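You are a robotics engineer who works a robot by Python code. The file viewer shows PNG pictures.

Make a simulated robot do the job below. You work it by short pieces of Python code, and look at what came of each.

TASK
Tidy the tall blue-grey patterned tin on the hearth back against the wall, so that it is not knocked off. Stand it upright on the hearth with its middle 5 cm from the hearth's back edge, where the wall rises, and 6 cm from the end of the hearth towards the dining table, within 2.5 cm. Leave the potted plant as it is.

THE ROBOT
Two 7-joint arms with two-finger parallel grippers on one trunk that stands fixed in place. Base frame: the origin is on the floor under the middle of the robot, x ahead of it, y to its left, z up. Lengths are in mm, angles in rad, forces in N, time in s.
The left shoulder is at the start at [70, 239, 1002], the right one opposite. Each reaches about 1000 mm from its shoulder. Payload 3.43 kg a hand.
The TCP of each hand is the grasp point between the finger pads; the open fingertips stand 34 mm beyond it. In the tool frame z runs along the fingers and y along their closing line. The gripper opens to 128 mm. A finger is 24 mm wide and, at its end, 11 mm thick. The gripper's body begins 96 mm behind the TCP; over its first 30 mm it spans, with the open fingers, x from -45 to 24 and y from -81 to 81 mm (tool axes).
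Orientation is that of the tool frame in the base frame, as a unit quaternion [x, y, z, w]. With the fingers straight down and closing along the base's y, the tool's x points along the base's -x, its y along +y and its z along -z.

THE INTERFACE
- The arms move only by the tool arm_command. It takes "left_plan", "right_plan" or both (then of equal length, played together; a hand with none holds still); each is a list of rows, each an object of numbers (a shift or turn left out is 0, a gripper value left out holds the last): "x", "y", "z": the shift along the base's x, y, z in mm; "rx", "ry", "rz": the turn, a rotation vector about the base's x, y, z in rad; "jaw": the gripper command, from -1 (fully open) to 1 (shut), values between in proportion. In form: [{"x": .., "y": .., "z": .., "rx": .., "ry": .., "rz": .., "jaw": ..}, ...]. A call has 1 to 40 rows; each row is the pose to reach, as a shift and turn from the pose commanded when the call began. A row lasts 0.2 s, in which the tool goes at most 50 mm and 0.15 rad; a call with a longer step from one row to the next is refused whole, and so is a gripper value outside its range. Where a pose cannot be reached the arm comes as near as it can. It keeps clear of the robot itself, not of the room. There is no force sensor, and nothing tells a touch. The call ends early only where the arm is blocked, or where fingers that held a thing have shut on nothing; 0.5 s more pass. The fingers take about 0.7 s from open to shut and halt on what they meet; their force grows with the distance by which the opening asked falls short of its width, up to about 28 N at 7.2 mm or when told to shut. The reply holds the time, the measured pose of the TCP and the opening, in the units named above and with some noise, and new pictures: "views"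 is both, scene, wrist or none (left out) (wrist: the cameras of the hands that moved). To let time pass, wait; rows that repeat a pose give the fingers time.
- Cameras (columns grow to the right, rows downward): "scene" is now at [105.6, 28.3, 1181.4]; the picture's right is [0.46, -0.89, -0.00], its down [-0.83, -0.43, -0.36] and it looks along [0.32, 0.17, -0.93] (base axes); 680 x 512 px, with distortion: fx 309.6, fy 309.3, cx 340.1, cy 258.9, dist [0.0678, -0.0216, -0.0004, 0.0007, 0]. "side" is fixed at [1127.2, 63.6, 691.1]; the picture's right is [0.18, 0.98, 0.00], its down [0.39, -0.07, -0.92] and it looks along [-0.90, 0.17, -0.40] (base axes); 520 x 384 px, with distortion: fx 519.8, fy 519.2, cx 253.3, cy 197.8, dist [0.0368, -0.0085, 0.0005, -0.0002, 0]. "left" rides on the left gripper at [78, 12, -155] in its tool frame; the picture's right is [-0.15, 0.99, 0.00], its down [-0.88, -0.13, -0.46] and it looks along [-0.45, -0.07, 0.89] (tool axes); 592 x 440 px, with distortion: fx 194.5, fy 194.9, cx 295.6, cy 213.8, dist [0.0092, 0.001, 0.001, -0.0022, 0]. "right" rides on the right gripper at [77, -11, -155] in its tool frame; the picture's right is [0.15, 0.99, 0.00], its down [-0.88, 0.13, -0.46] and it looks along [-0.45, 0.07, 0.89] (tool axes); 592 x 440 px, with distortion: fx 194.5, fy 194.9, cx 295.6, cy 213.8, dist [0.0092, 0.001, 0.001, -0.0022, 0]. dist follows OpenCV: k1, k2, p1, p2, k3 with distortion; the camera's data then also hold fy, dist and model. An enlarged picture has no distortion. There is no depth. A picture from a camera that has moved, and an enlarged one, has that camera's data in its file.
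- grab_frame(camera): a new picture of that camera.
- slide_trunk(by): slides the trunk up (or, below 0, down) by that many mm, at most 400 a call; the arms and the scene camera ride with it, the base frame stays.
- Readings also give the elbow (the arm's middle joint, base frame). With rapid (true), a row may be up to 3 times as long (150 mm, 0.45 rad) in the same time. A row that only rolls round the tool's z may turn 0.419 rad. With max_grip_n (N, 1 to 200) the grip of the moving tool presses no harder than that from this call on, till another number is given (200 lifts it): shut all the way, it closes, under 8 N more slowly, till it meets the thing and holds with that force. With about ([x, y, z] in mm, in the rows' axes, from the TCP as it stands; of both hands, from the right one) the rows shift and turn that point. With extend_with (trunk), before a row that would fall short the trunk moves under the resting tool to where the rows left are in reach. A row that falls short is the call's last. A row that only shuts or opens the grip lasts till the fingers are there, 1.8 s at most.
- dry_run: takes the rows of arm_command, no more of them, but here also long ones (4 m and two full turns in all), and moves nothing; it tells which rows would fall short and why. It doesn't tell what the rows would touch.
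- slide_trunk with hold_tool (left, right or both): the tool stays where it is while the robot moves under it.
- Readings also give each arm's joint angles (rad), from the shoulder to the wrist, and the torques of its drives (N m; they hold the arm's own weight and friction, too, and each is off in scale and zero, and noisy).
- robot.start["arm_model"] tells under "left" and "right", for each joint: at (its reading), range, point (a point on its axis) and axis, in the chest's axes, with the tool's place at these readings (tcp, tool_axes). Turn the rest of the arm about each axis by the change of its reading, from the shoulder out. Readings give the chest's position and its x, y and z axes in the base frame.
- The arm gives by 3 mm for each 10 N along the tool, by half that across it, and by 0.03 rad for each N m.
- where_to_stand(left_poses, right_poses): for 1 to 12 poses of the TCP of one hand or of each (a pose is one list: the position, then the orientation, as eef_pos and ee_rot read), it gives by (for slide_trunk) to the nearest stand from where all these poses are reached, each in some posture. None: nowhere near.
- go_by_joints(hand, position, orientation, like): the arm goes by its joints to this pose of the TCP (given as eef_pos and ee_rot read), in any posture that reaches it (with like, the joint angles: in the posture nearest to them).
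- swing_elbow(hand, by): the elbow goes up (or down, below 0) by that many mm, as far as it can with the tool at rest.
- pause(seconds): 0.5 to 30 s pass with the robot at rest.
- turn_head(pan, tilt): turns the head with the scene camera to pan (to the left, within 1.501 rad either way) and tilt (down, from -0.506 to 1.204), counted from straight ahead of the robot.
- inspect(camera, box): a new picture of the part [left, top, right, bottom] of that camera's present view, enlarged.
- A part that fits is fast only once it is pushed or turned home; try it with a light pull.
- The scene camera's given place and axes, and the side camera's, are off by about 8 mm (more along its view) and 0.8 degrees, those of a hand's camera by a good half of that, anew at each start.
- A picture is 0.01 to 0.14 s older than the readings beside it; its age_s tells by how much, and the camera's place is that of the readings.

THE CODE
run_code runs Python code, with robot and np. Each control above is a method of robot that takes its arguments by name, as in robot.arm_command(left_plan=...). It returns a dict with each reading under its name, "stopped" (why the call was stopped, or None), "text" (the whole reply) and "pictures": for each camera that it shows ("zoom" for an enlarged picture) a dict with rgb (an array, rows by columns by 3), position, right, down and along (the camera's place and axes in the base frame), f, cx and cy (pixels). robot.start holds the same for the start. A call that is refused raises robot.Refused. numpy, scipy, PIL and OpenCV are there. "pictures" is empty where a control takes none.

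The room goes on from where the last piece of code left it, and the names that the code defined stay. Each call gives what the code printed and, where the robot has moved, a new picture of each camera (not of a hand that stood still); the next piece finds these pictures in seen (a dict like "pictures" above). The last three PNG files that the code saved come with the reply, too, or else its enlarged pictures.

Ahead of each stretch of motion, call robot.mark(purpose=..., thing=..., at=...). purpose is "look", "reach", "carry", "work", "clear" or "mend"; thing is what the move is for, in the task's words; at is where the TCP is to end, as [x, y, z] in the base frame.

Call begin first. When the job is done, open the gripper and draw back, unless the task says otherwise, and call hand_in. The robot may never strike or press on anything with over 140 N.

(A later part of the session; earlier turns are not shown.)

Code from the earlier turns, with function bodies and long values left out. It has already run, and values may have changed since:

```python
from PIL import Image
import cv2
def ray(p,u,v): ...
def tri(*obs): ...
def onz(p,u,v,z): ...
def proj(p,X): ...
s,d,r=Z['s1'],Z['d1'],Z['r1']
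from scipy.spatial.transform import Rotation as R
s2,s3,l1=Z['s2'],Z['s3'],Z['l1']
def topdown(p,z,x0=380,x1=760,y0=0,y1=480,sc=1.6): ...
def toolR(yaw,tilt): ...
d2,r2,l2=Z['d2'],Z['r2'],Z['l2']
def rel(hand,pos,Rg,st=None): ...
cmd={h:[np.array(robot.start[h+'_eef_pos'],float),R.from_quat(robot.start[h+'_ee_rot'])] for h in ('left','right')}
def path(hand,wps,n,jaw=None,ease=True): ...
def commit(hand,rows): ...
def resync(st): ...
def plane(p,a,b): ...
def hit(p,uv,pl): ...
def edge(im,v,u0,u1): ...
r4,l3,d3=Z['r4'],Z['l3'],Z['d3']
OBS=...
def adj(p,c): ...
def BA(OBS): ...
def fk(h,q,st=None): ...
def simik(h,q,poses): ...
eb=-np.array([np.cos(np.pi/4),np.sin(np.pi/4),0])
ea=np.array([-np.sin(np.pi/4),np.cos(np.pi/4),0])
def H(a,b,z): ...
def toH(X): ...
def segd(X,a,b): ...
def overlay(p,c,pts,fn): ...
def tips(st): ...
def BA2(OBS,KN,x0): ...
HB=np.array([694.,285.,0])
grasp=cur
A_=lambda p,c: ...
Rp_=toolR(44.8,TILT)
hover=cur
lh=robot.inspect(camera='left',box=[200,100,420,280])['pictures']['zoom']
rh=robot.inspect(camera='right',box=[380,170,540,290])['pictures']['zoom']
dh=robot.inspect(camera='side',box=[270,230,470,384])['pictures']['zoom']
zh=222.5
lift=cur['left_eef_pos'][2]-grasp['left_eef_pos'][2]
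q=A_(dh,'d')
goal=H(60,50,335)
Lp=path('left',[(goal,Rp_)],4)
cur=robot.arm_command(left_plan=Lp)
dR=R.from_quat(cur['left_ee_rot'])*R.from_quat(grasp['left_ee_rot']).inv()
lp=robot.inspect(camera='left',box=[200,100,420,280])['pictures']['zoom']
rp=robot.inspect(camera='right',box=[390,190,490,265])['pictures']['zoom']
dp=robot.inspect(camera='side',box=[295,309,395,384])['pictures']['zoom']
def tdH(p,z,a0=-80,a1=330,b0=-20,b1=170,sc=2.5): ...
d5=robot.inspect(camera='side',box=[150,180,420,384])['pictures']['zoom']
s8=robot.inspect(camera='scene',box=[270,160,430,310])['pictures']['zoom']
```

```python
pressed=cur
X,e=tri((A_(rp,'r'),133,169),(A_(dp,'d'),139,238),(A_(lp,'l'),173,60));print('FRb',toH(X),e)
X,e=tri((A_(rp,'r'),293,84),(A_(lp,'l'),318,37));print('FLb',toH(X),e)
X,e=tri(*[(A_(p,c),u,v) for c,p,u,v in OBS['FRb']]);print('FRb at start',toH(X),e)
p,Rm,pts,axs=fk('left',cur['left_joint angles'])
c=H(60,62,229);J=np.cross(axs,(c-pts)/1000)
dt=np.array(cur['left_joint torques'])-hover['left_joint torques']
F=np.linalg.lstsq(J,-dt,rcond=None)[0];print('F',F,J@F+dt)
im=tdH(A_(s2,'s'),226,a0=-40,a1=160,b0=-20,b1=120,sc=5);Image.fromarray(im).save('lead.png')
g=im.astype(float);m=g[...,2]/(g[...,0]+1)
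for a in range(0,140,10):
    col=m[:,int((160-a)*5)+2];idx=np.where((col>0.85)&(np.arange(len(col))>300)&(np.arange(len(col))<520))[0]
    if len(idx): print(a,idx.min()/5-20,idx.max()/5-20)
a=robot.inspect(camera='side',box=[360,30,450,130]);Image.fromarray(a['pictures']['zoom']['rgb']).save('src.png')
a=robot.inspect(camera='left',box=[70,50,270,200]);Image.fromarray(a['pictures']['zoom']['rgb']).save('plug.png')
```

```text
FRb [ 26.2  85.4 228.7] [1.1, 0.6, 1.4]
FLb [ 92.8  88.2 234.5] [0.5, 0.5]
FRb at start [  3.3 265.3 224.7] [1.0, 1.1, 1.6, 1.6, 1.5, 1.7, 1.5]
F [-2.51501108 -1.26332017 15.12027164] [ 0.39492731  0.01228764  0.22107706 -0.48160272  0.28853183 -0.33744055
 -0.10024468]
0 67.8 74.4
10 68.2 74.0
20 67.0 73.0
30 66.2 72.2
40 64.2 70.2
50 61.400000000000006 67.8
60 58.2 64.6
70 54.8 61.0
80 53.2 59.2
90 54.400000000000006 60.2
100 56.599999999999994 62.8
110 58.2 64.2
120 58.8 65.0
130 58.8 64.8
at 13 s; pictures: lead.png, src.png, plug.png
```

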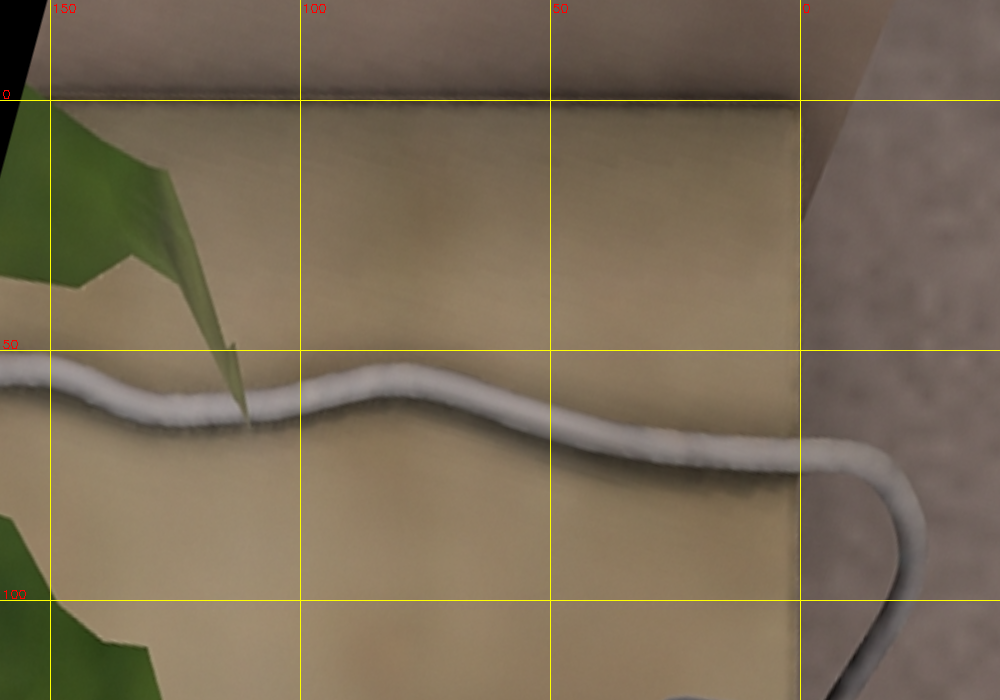

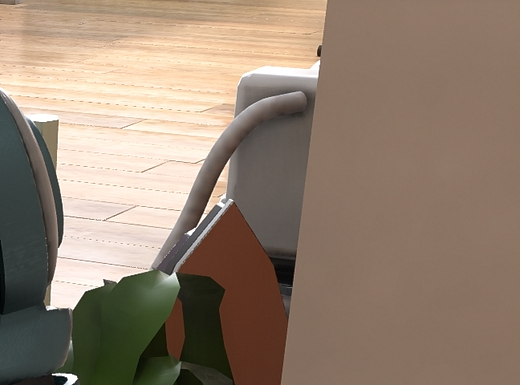

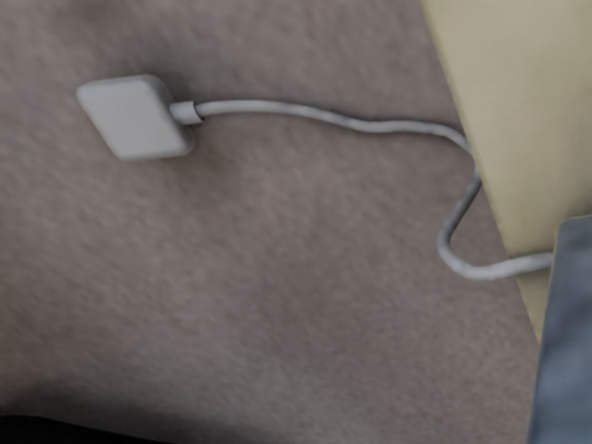

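```python
Lp=path('left',[(H(58,56,352),Rp_),(H(52,85,356),Rp_),(H(49,111,350),Rp_),(H(49,113,337),Rp_)],7)
p0=cmd['left'][0]
for b in (109,104,99,95):
    dp_=H(49,b,337)-p0;Lp.append({**Lp[-1],'x':float(dp_[0]),'y':float(dp_[1]),'z':float(dp_[2])})
robot.mark(purpose='mend',thing='white lead under the tin',at=H(49,95,337).tolist())
cur=robot.arm_command(left_plan=Lp);print(cur['text'])
resync(cur) if cur['stopped'] else commit('left',Lp)
print(toH(cur['left_eef_pos']))
lq=robot.inspect(camera='left',box=[200,100,420,280])['pictures']['zoom']
rq=robot.inspect(camera='right',box=[370,170,490,260])['pictures']['zoom']
dq=robot.inspect(camera='side',box=[275,294,395,384])['pictures']['zoom']
```

```text
time_s: 15.3
left_eef_pos: [590.7, 252.8, 337.1]
left_ee_rot: [-0.373, 0.912, 0.067, 0.158]
left_grip_width: 69.6
left_joint angles: [0.229, -0.028, -0.08, 1.33, -0.279, -1.339, 0.895]
left_joint torques: [15.79, -0.24, 0.37, 8.69, -0.42, 0.19, -0.04]
left_elbow: [198.5, 225.0, 591.5]
right_eef_pos: [494.0, -79.5, 514.9]
right_ee_rot: [0.0, 1.0, 0.0, 0.004]
right_grip_width: 127.8
right_joint angles: [0.506, 0.279, -0.84, 1.852, 0.588, -1.946, 0.962]
right_joint torques: [17.2, 0.0, 3.97, 7.13, -0.03, 0.07, 0.15]
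right_elbow: [292.0, -335.4, 647.6]
left joints allow a turn about the tool's z of: [5.411, -0.698]
trunk travel left (down, up): [-482.0, 458.0]
chest position: [3.2, -0.9, 1007.3]
chest axes: [[1.0, 0.0, -0.0031], [0.0, 1.0, 0.0001], [0.0031, -0.0001, 1.0]]
head pan, tilt: [0.48, 1.201]
[ 50.3  95.8 337.1]
at 15 s; pictures: scene, left, side, 067_zoom.png, 068_zoom.png, 069_zoom.png
```

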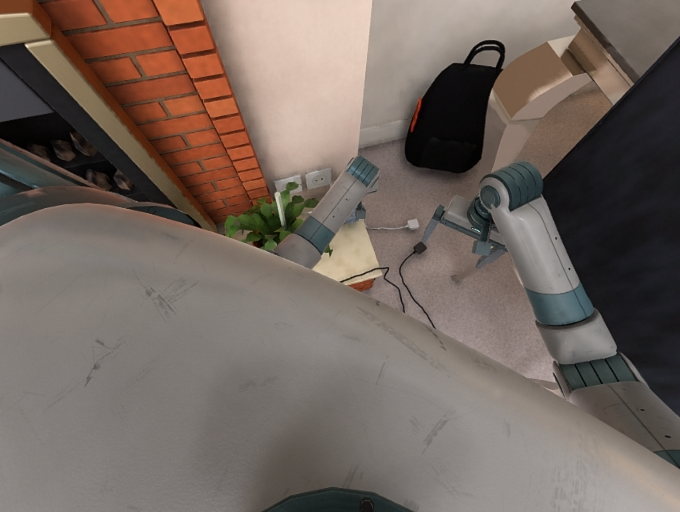

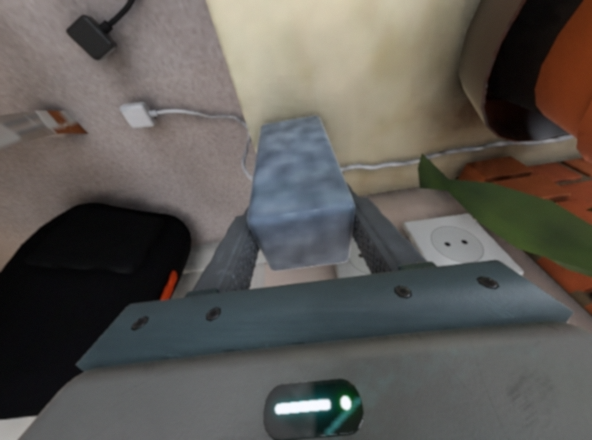

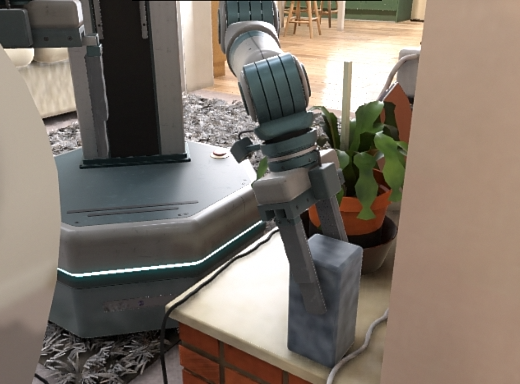

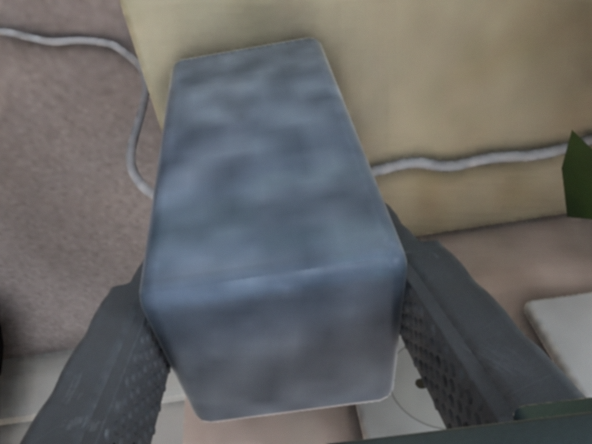

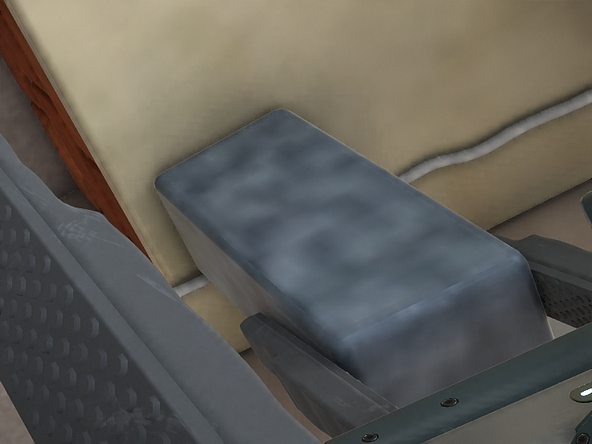

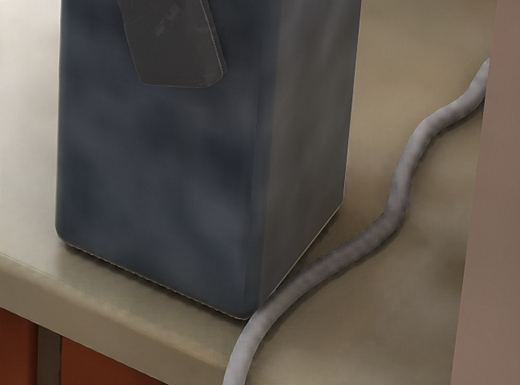

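```python
d6=robot.inspect(camera='side',box=[150,180,420,384])['pictures']['zoom']
s9=robot.inspect(camera='scene',box=[270,160,430,310])['pictures']['zoom']
r6=robot.inspect(camera='right',box=[330,110,560,280])['pictures']['zoom']
Image.fromarray(np.vstack([tdH(A_(d,'d'),226),tdH(A_(d6,'d'),226)])).save('c1.png')
Image.fromarray(np.vstack([tdH(A_(r4,'r'),226),tdH(A_(r6,'r'),226)])).save('c2.png')
Image.fromarray(np.vstack([cv2.resize(s8['rgb'][110:260,300:600],None,fx=3,fy=3),cv2.resize(s9['rgb'][110:260,300:600],None,fx=3,fy=3)])).save('c3.png')
```

```text
at 15 s; pictures: c1.png, c2.png, c3.png
```

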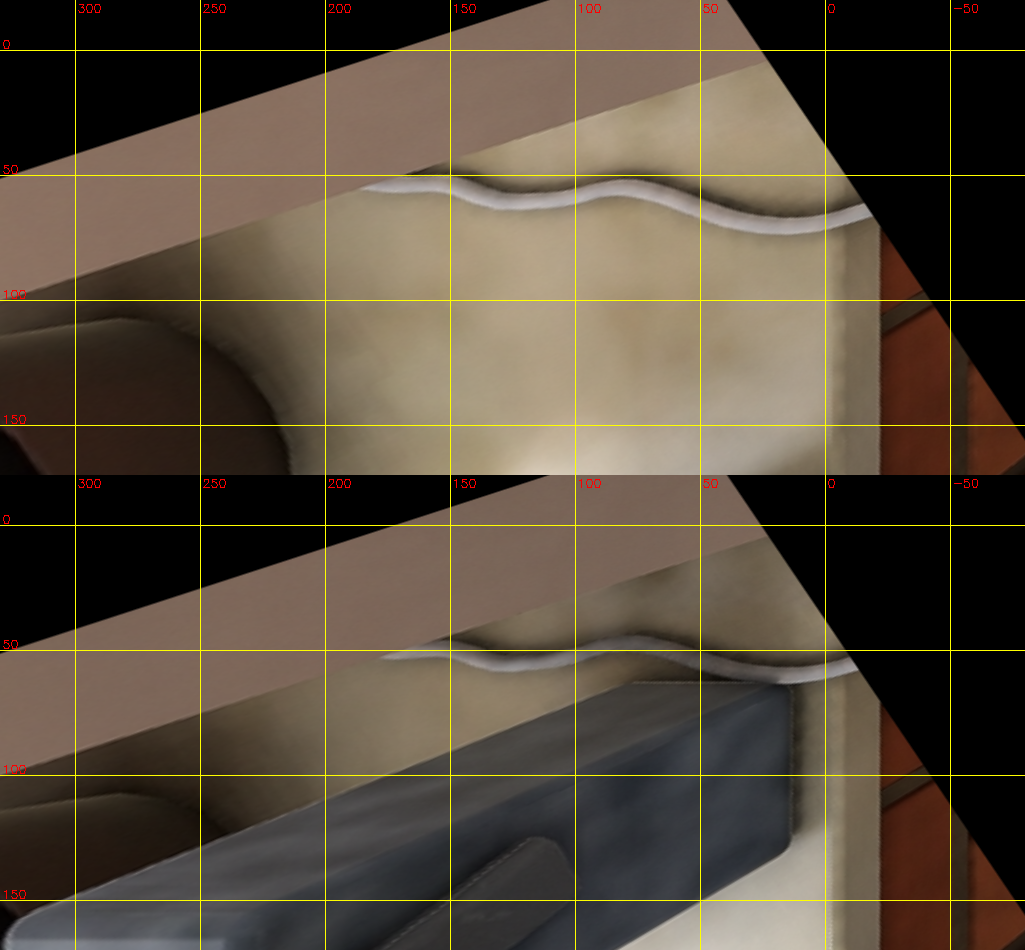

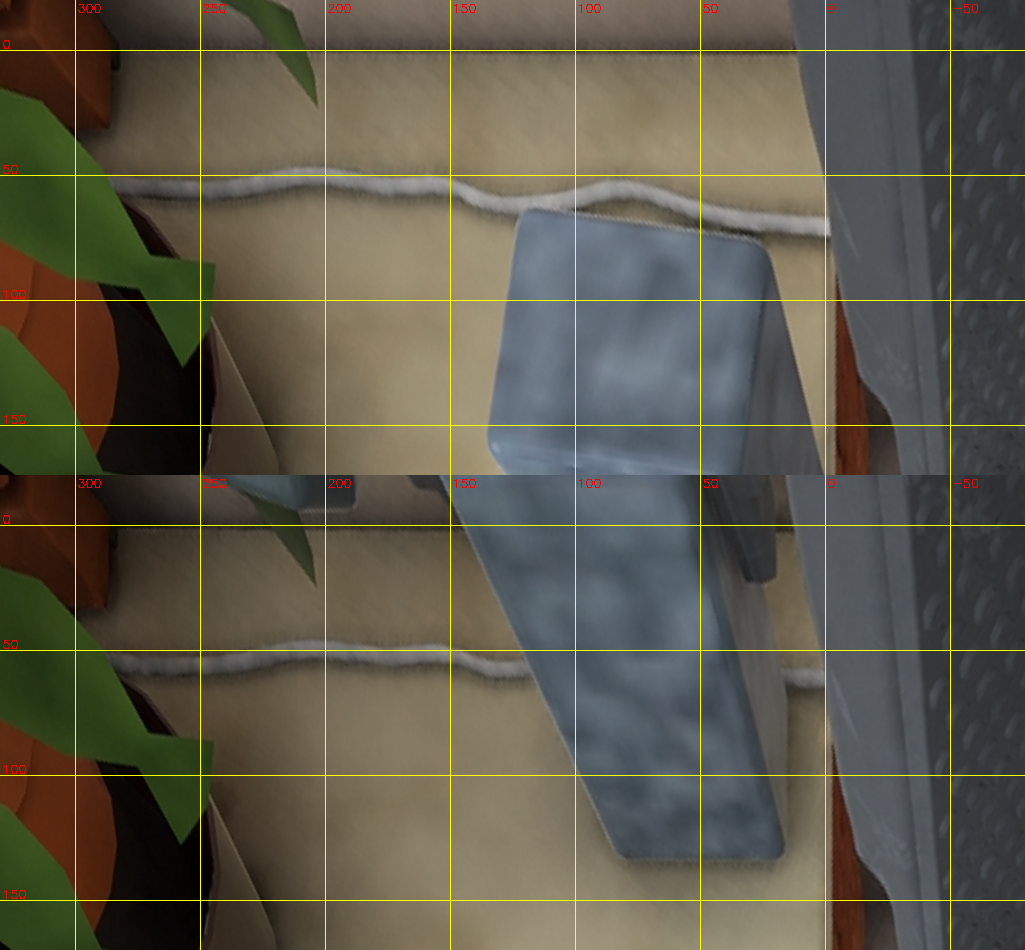

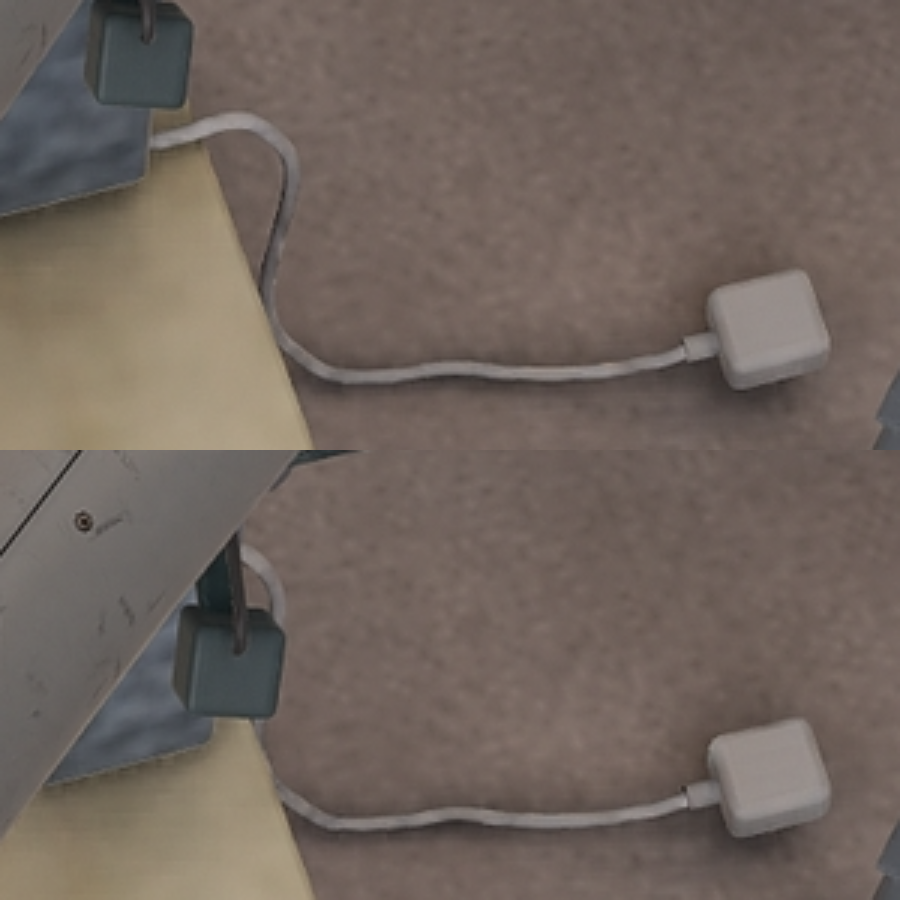

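```python
goal=H(58,61,336.3)
Lp=path('left',[(goal,Rp_)],7)
robot.mark(purpose='carry',thing='tall blue-grey patterned tin',at=goal.tolist())
cur=robot.arm_command(left_plan=Lp);print(cur['text'])
resync(cur) if cur['stopped'] else commit('left',Lp)
print(toH(cur['left_eef_pos']))
lq=robot.inspect(camera='left',box=[200,100,420,280])['pictures']['zoom']
dq=robot.inspect(camera='side',box=[285,294,405,384])['pictures']['zoom']
d6=robot.inspect(camera='side',box=[150,180,420,384])['pictures']['zoom']
s9=robot.inspect(camera='scene',box=[270,160,430,310])['pictures']['zoom']
r6=robot.inspect(camera='right',box=[330,110,560,280])['pictures']['zoom']
Image.fromarray(np.vstack([tdH(A_(lq,'l'),225),tdH(A_(d6,'d'),225),tdH(A_(r6,'r'),225)])).save('c1.png')
Image.fromarray(dq['rgb']).save('c2.png');Image.fromarray(s9['rgb']).save('c3.png')
```

```text
time_s: 17.1
left_eef_pos: [609.8, 282.6, 338.1]
left_ee_rot: [-0.373, 0.912, 0.067, 0.158]
left_grip_width: 69.6
left_joint angles: [0.272, 0.007, -0.052, 1.271, -0.241, -1.312, 0.862]
left_joint torques: [16.47, 1.45, 0.74, 8.33, -0.58, 0.12, -0.03]
left_elbow: [216.5, 240.7, 598.7]
right_eef_pos: [494.0, -79.5, 514.9]
right_ee_rot: [0.0, 1.0, 0.0, 0.004]
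right_grip_width: 127.8
right_joint angles: [0.506, 0.279, -0.84, 1.852, 0.588, -1.946, 0.962]
right_joint torques: [17.09, 0.68, 4.5, 6.16, 0.0, 0.07, 0.09]
right_elbow: [291.5, -333.6, 644.1]
left joints allow a turn about the tool's z of: [5.411, -0.873]
trunk travel left (down, up): [-482.0, 458.0]
chest position: [3.2, -0.9, 1007.4]
chest axes: [[1.0, -0.0001, -0.0031], [0.0001, 1.0, 0.0001], [0.0031, -0.0001, 1.0]]
head pan, tilt: [0.48, 1.201]
[ 57.8  61.2 338.1]
at 17 s; pictures: scene, left, side, c1.png, c2.png, c3.png
```

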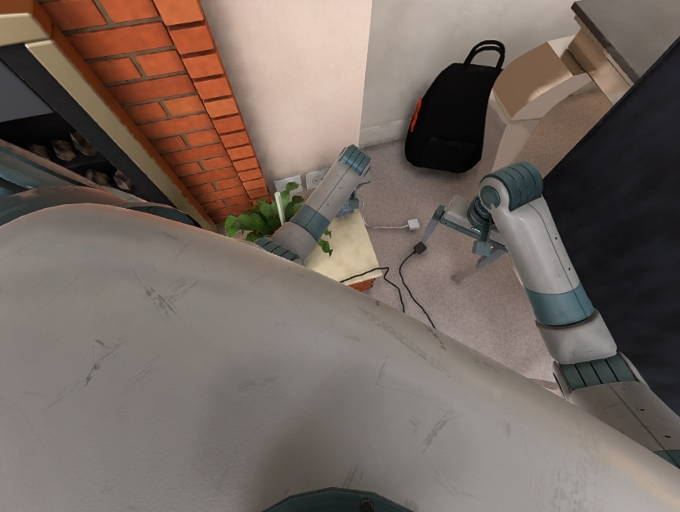

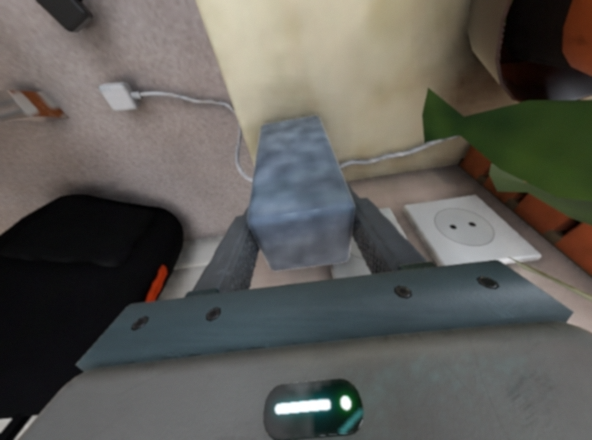

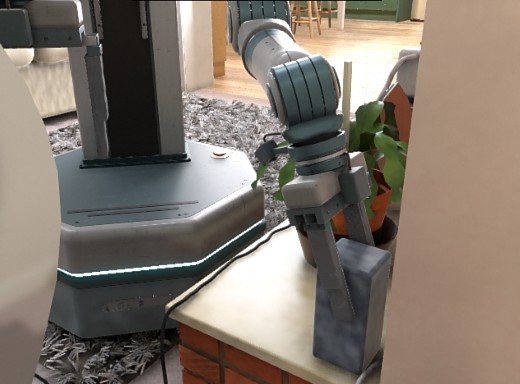

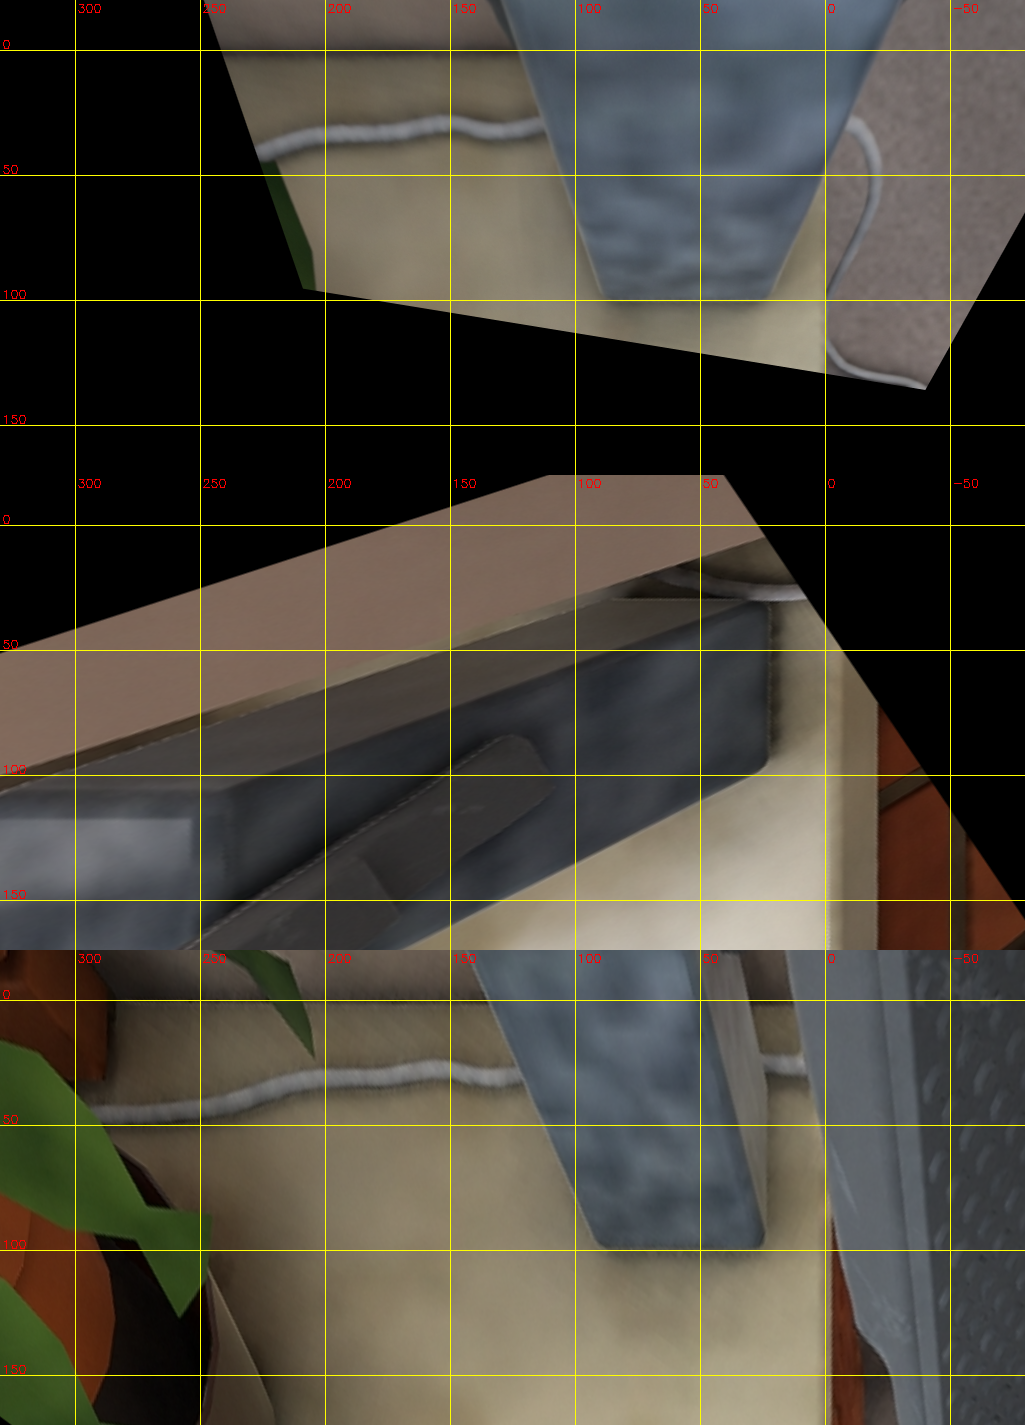

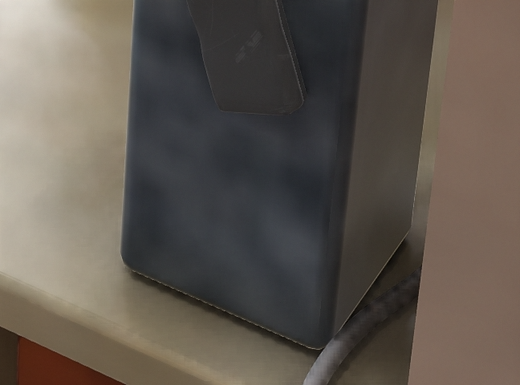

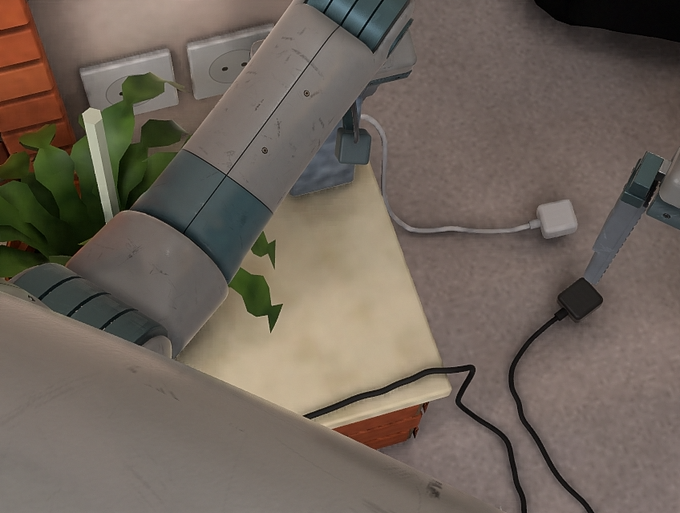

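```python
goal=H(59,58.3,333)
Lp=path('left',[(H(58.7,58.7,335.5),Rp_),(goal,Rp_)],2)
robot.mark(purpose='carry',thing='tall blue-grey patterned tin',at=goal.tolist())
cur=robot.arm_command(left_plan=Lp)
resync(cur) if cur['stopped'] else commit('left',Lp)
print(cur['stopped'],toH(cur['left_eef_pos']),cur['left_joint torques'])
dq=robot.inspect(camera='side',box=[295,309,395,384])['pictures']['zoom']
```

```text
None [ 57.   60.1 337.2] [14.85, 2.78, 1.41, 5.82, -0.6, 0.39, 0.0]
at 18 s; pictures: scene, side, 082_zoom.png
```

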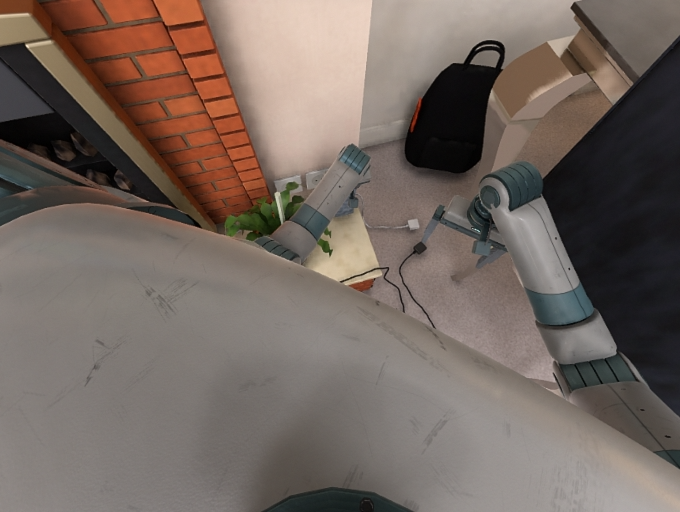

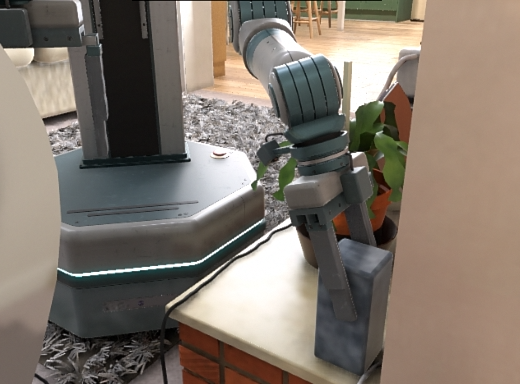

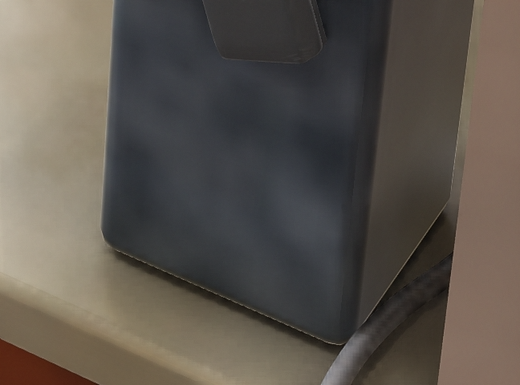

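```python
end=H(25,135,480)
rows=path('left',[(H(58,90,425),Rp_),(end,Rp_)],8,jaw=-0.55)
for x in rows[-3:]: x['jaw']=-1.0
Lp=[dict(jaw=-0.55)]+rows
o_=robot.dry_run(left_plan=Lp);print(o_['text'])
print(simik('left',cur['left_joint angles'],[(end,Rp_)])[0].round(2))
if 'every row' in o_['text']:
    robot.mark(purpose='clear',thing='tall blue-grey patterned tin',at=end.tolist())
    cur=robot.arm_command(left_plan=Lp);print(cur['text'])
    resync(cur) if cur['stopped'] else commit('left',Lp)
lf=robot.inspect(camera='left',box=[250,100,410,220])['pictures']['zoom']
rf=robot.inspect(camera='right',box=[380,180,520,285])['pictures']['zoom']
df_=robot.inspect(camera='side',box=[250,225,465,384])['pictures']['zoom']
```

```text
every row is in reach
[ 0.25 -0.1  -0.13  1.73 -0.34 -1.75  0.83]
time_s: 20.8
left_eef_pos: [581.4, 207.0, 477.9]
left_ee_rot: [-0.374, 0.911, 0.066, 0.159]
left_grip_width: 127.4
left_joint angles: [0.239, -0.089, -0.14, 1.726, -0.333, -1.749, 0.833]
left_joint torques: [16.27, -3.7, -0.91, 8.11, -0.42, 0.1, 0.06]
left_elbow: [204.0, 196.7, 591.7]
right_eef_pos: [494.1, -79.4, 514.9]
right_ee_rot: [0.0, 1.0, 0.0, 0.004]
right_grip_width: 127.8
right_joint angles: [0.508, 0.279, -0.84, 1.852, 0.59, -1.948, 0.962]
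right_joint torques: [17.29, 0.86, 4.21, 7.22, -0.08, 0.01, 0.15]
right_elbow: [289.4, -333.7, 646.1]
left joints allow a turn about the tool's z of: [5.585, -0.175]
trunk travel left (down, up): [-482.0, 458.0]
chest position: [4.1, -0.1, 1006.7]
chest axes: [[1.0, 0.0, -0.0032], [0.0, 1.0, 0.0002], [0.0032, -0.0002, 1.0]]
head pan, tilt: [0.48, 1.201]
at 21 s; pictures: scene, left, side, 086_zoom.png, 087_zoom.png, 088_zoom.png
```

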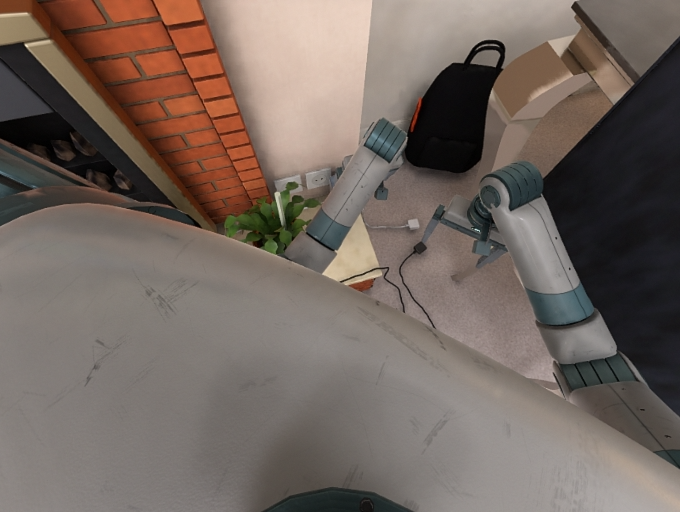

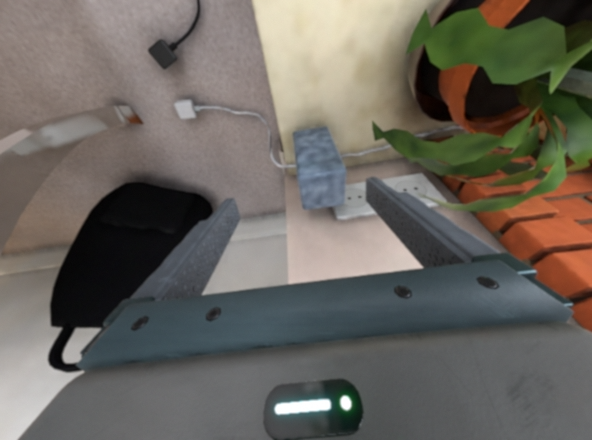

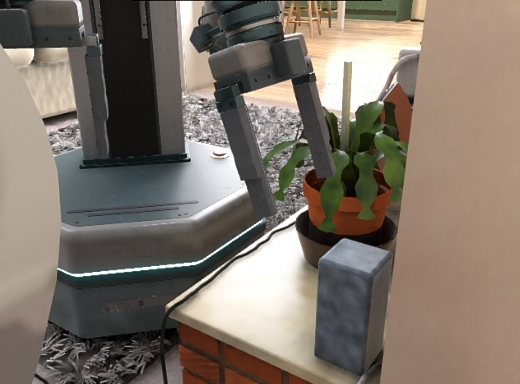

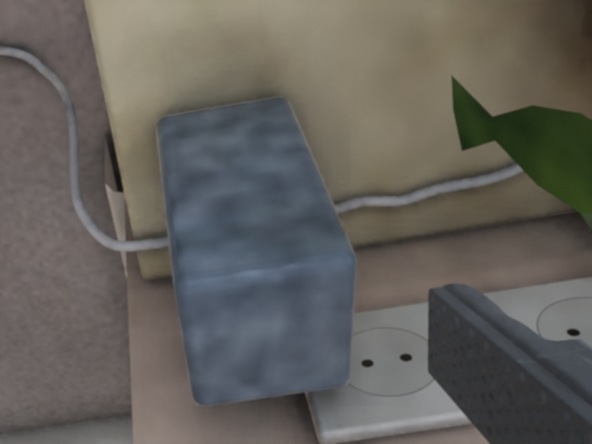

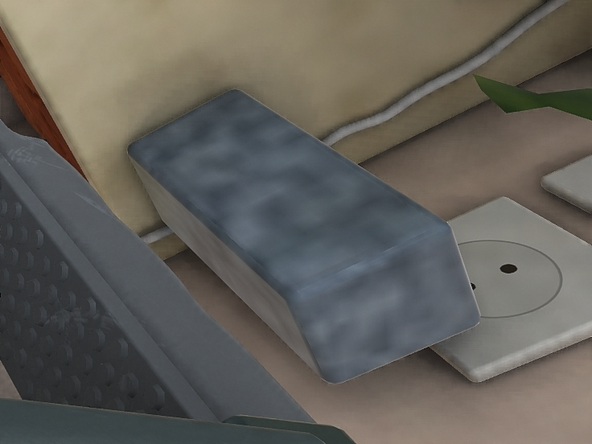

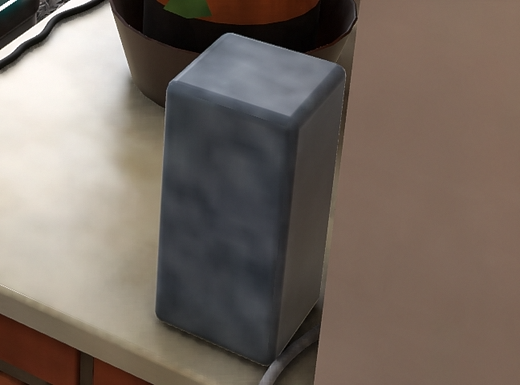

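```python
L_,R_,D_=A_(lf,'l'),A_(rf,'r'),A_(df_,'d')
top=[tri((L_,355,252),(R_,450,222),(D_,229,31)),tri((L_,173,279),(R_,285,298),(D_,166,82)),tri((L_,195,407),(R_,329,386),(D_,293,128)),tri((L_,349,384),(R_,483,324),(D_,346,66))]
bot=[tri((L_,156,118),(R_,126,147),(D_,155,318))]
print([(toH(X).tolist(),e) for X,e in top+bot]);print('middle',toH(np.mean([X for X,e in top],0)))
print('hearth corner',toH(onz(L_,141,279,223)),'back',toH(onz(L_,356,247,223)),'end',toH(onz(L_,108,120,223)),'lead',toH(onz(L_,150,244,226)))
robot.pause(seconds=2)
dg=robot.inspect(camera='side',box=[250,225,465,384])['pictures']['zoom']
gr=lambda im:cv2.cvtColor(np.ascontiguousarray(im),cv2.COLOR_RGB2GRAY).astype(np.float32)
print('tin drift px',cv2.phaseCorrelate(gr(df_['rgb'][20:380,140:360]),gr(dg['rgb'][20:380,140:360]))[0])
d7=robot.inspect(camera='side',box=[210,40,450,280])['pictures']['zoom']
Image.fromarray(np.hstack([d2['rgb'],d7['rgb']])).save('plant.png')
```

```text
[([92.1, 94.8, 367.8], [2.3, 0.6, 1.8]), ([23.1, 96.5, 369.2], [1.9, 0.4, 2.2]), ([23.0, 27.9, 368.1], [1.0, 0.9, 0.3]), ([90.7, 28.1, 369.1], [0.9, 0.6, 0.4]), ([23.7, 95.0, 224.0], [2.1, 1.9, 0.6])]
middle [ 57.2  61.8 368.5]
hearth corner [ -3.5  -2.7 223. ] back [128.6  -3.8 223. ] end [ -3.1  97.9 223. ] lead [  6.3  22.8 226. ]
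tin drift px (0.4913605738877749, -0.0007619227042710008)
at 23 s; pictures: scene, side, plant.png
```

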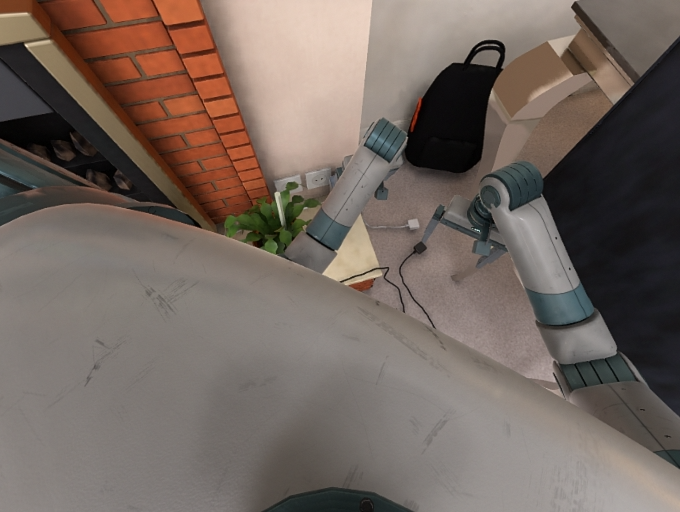

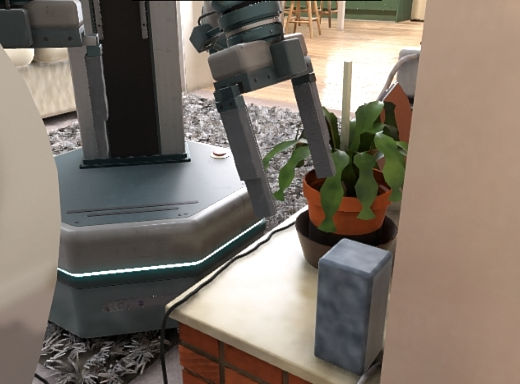

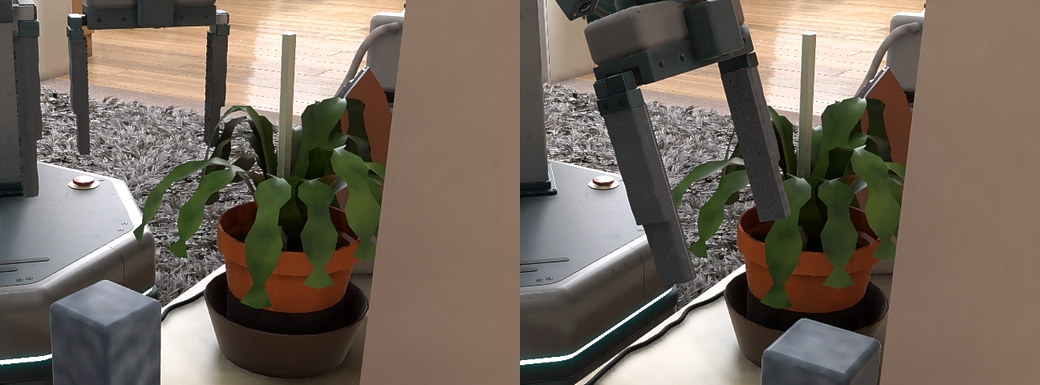

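Request:
hand_in()

```text
Handed in.
```

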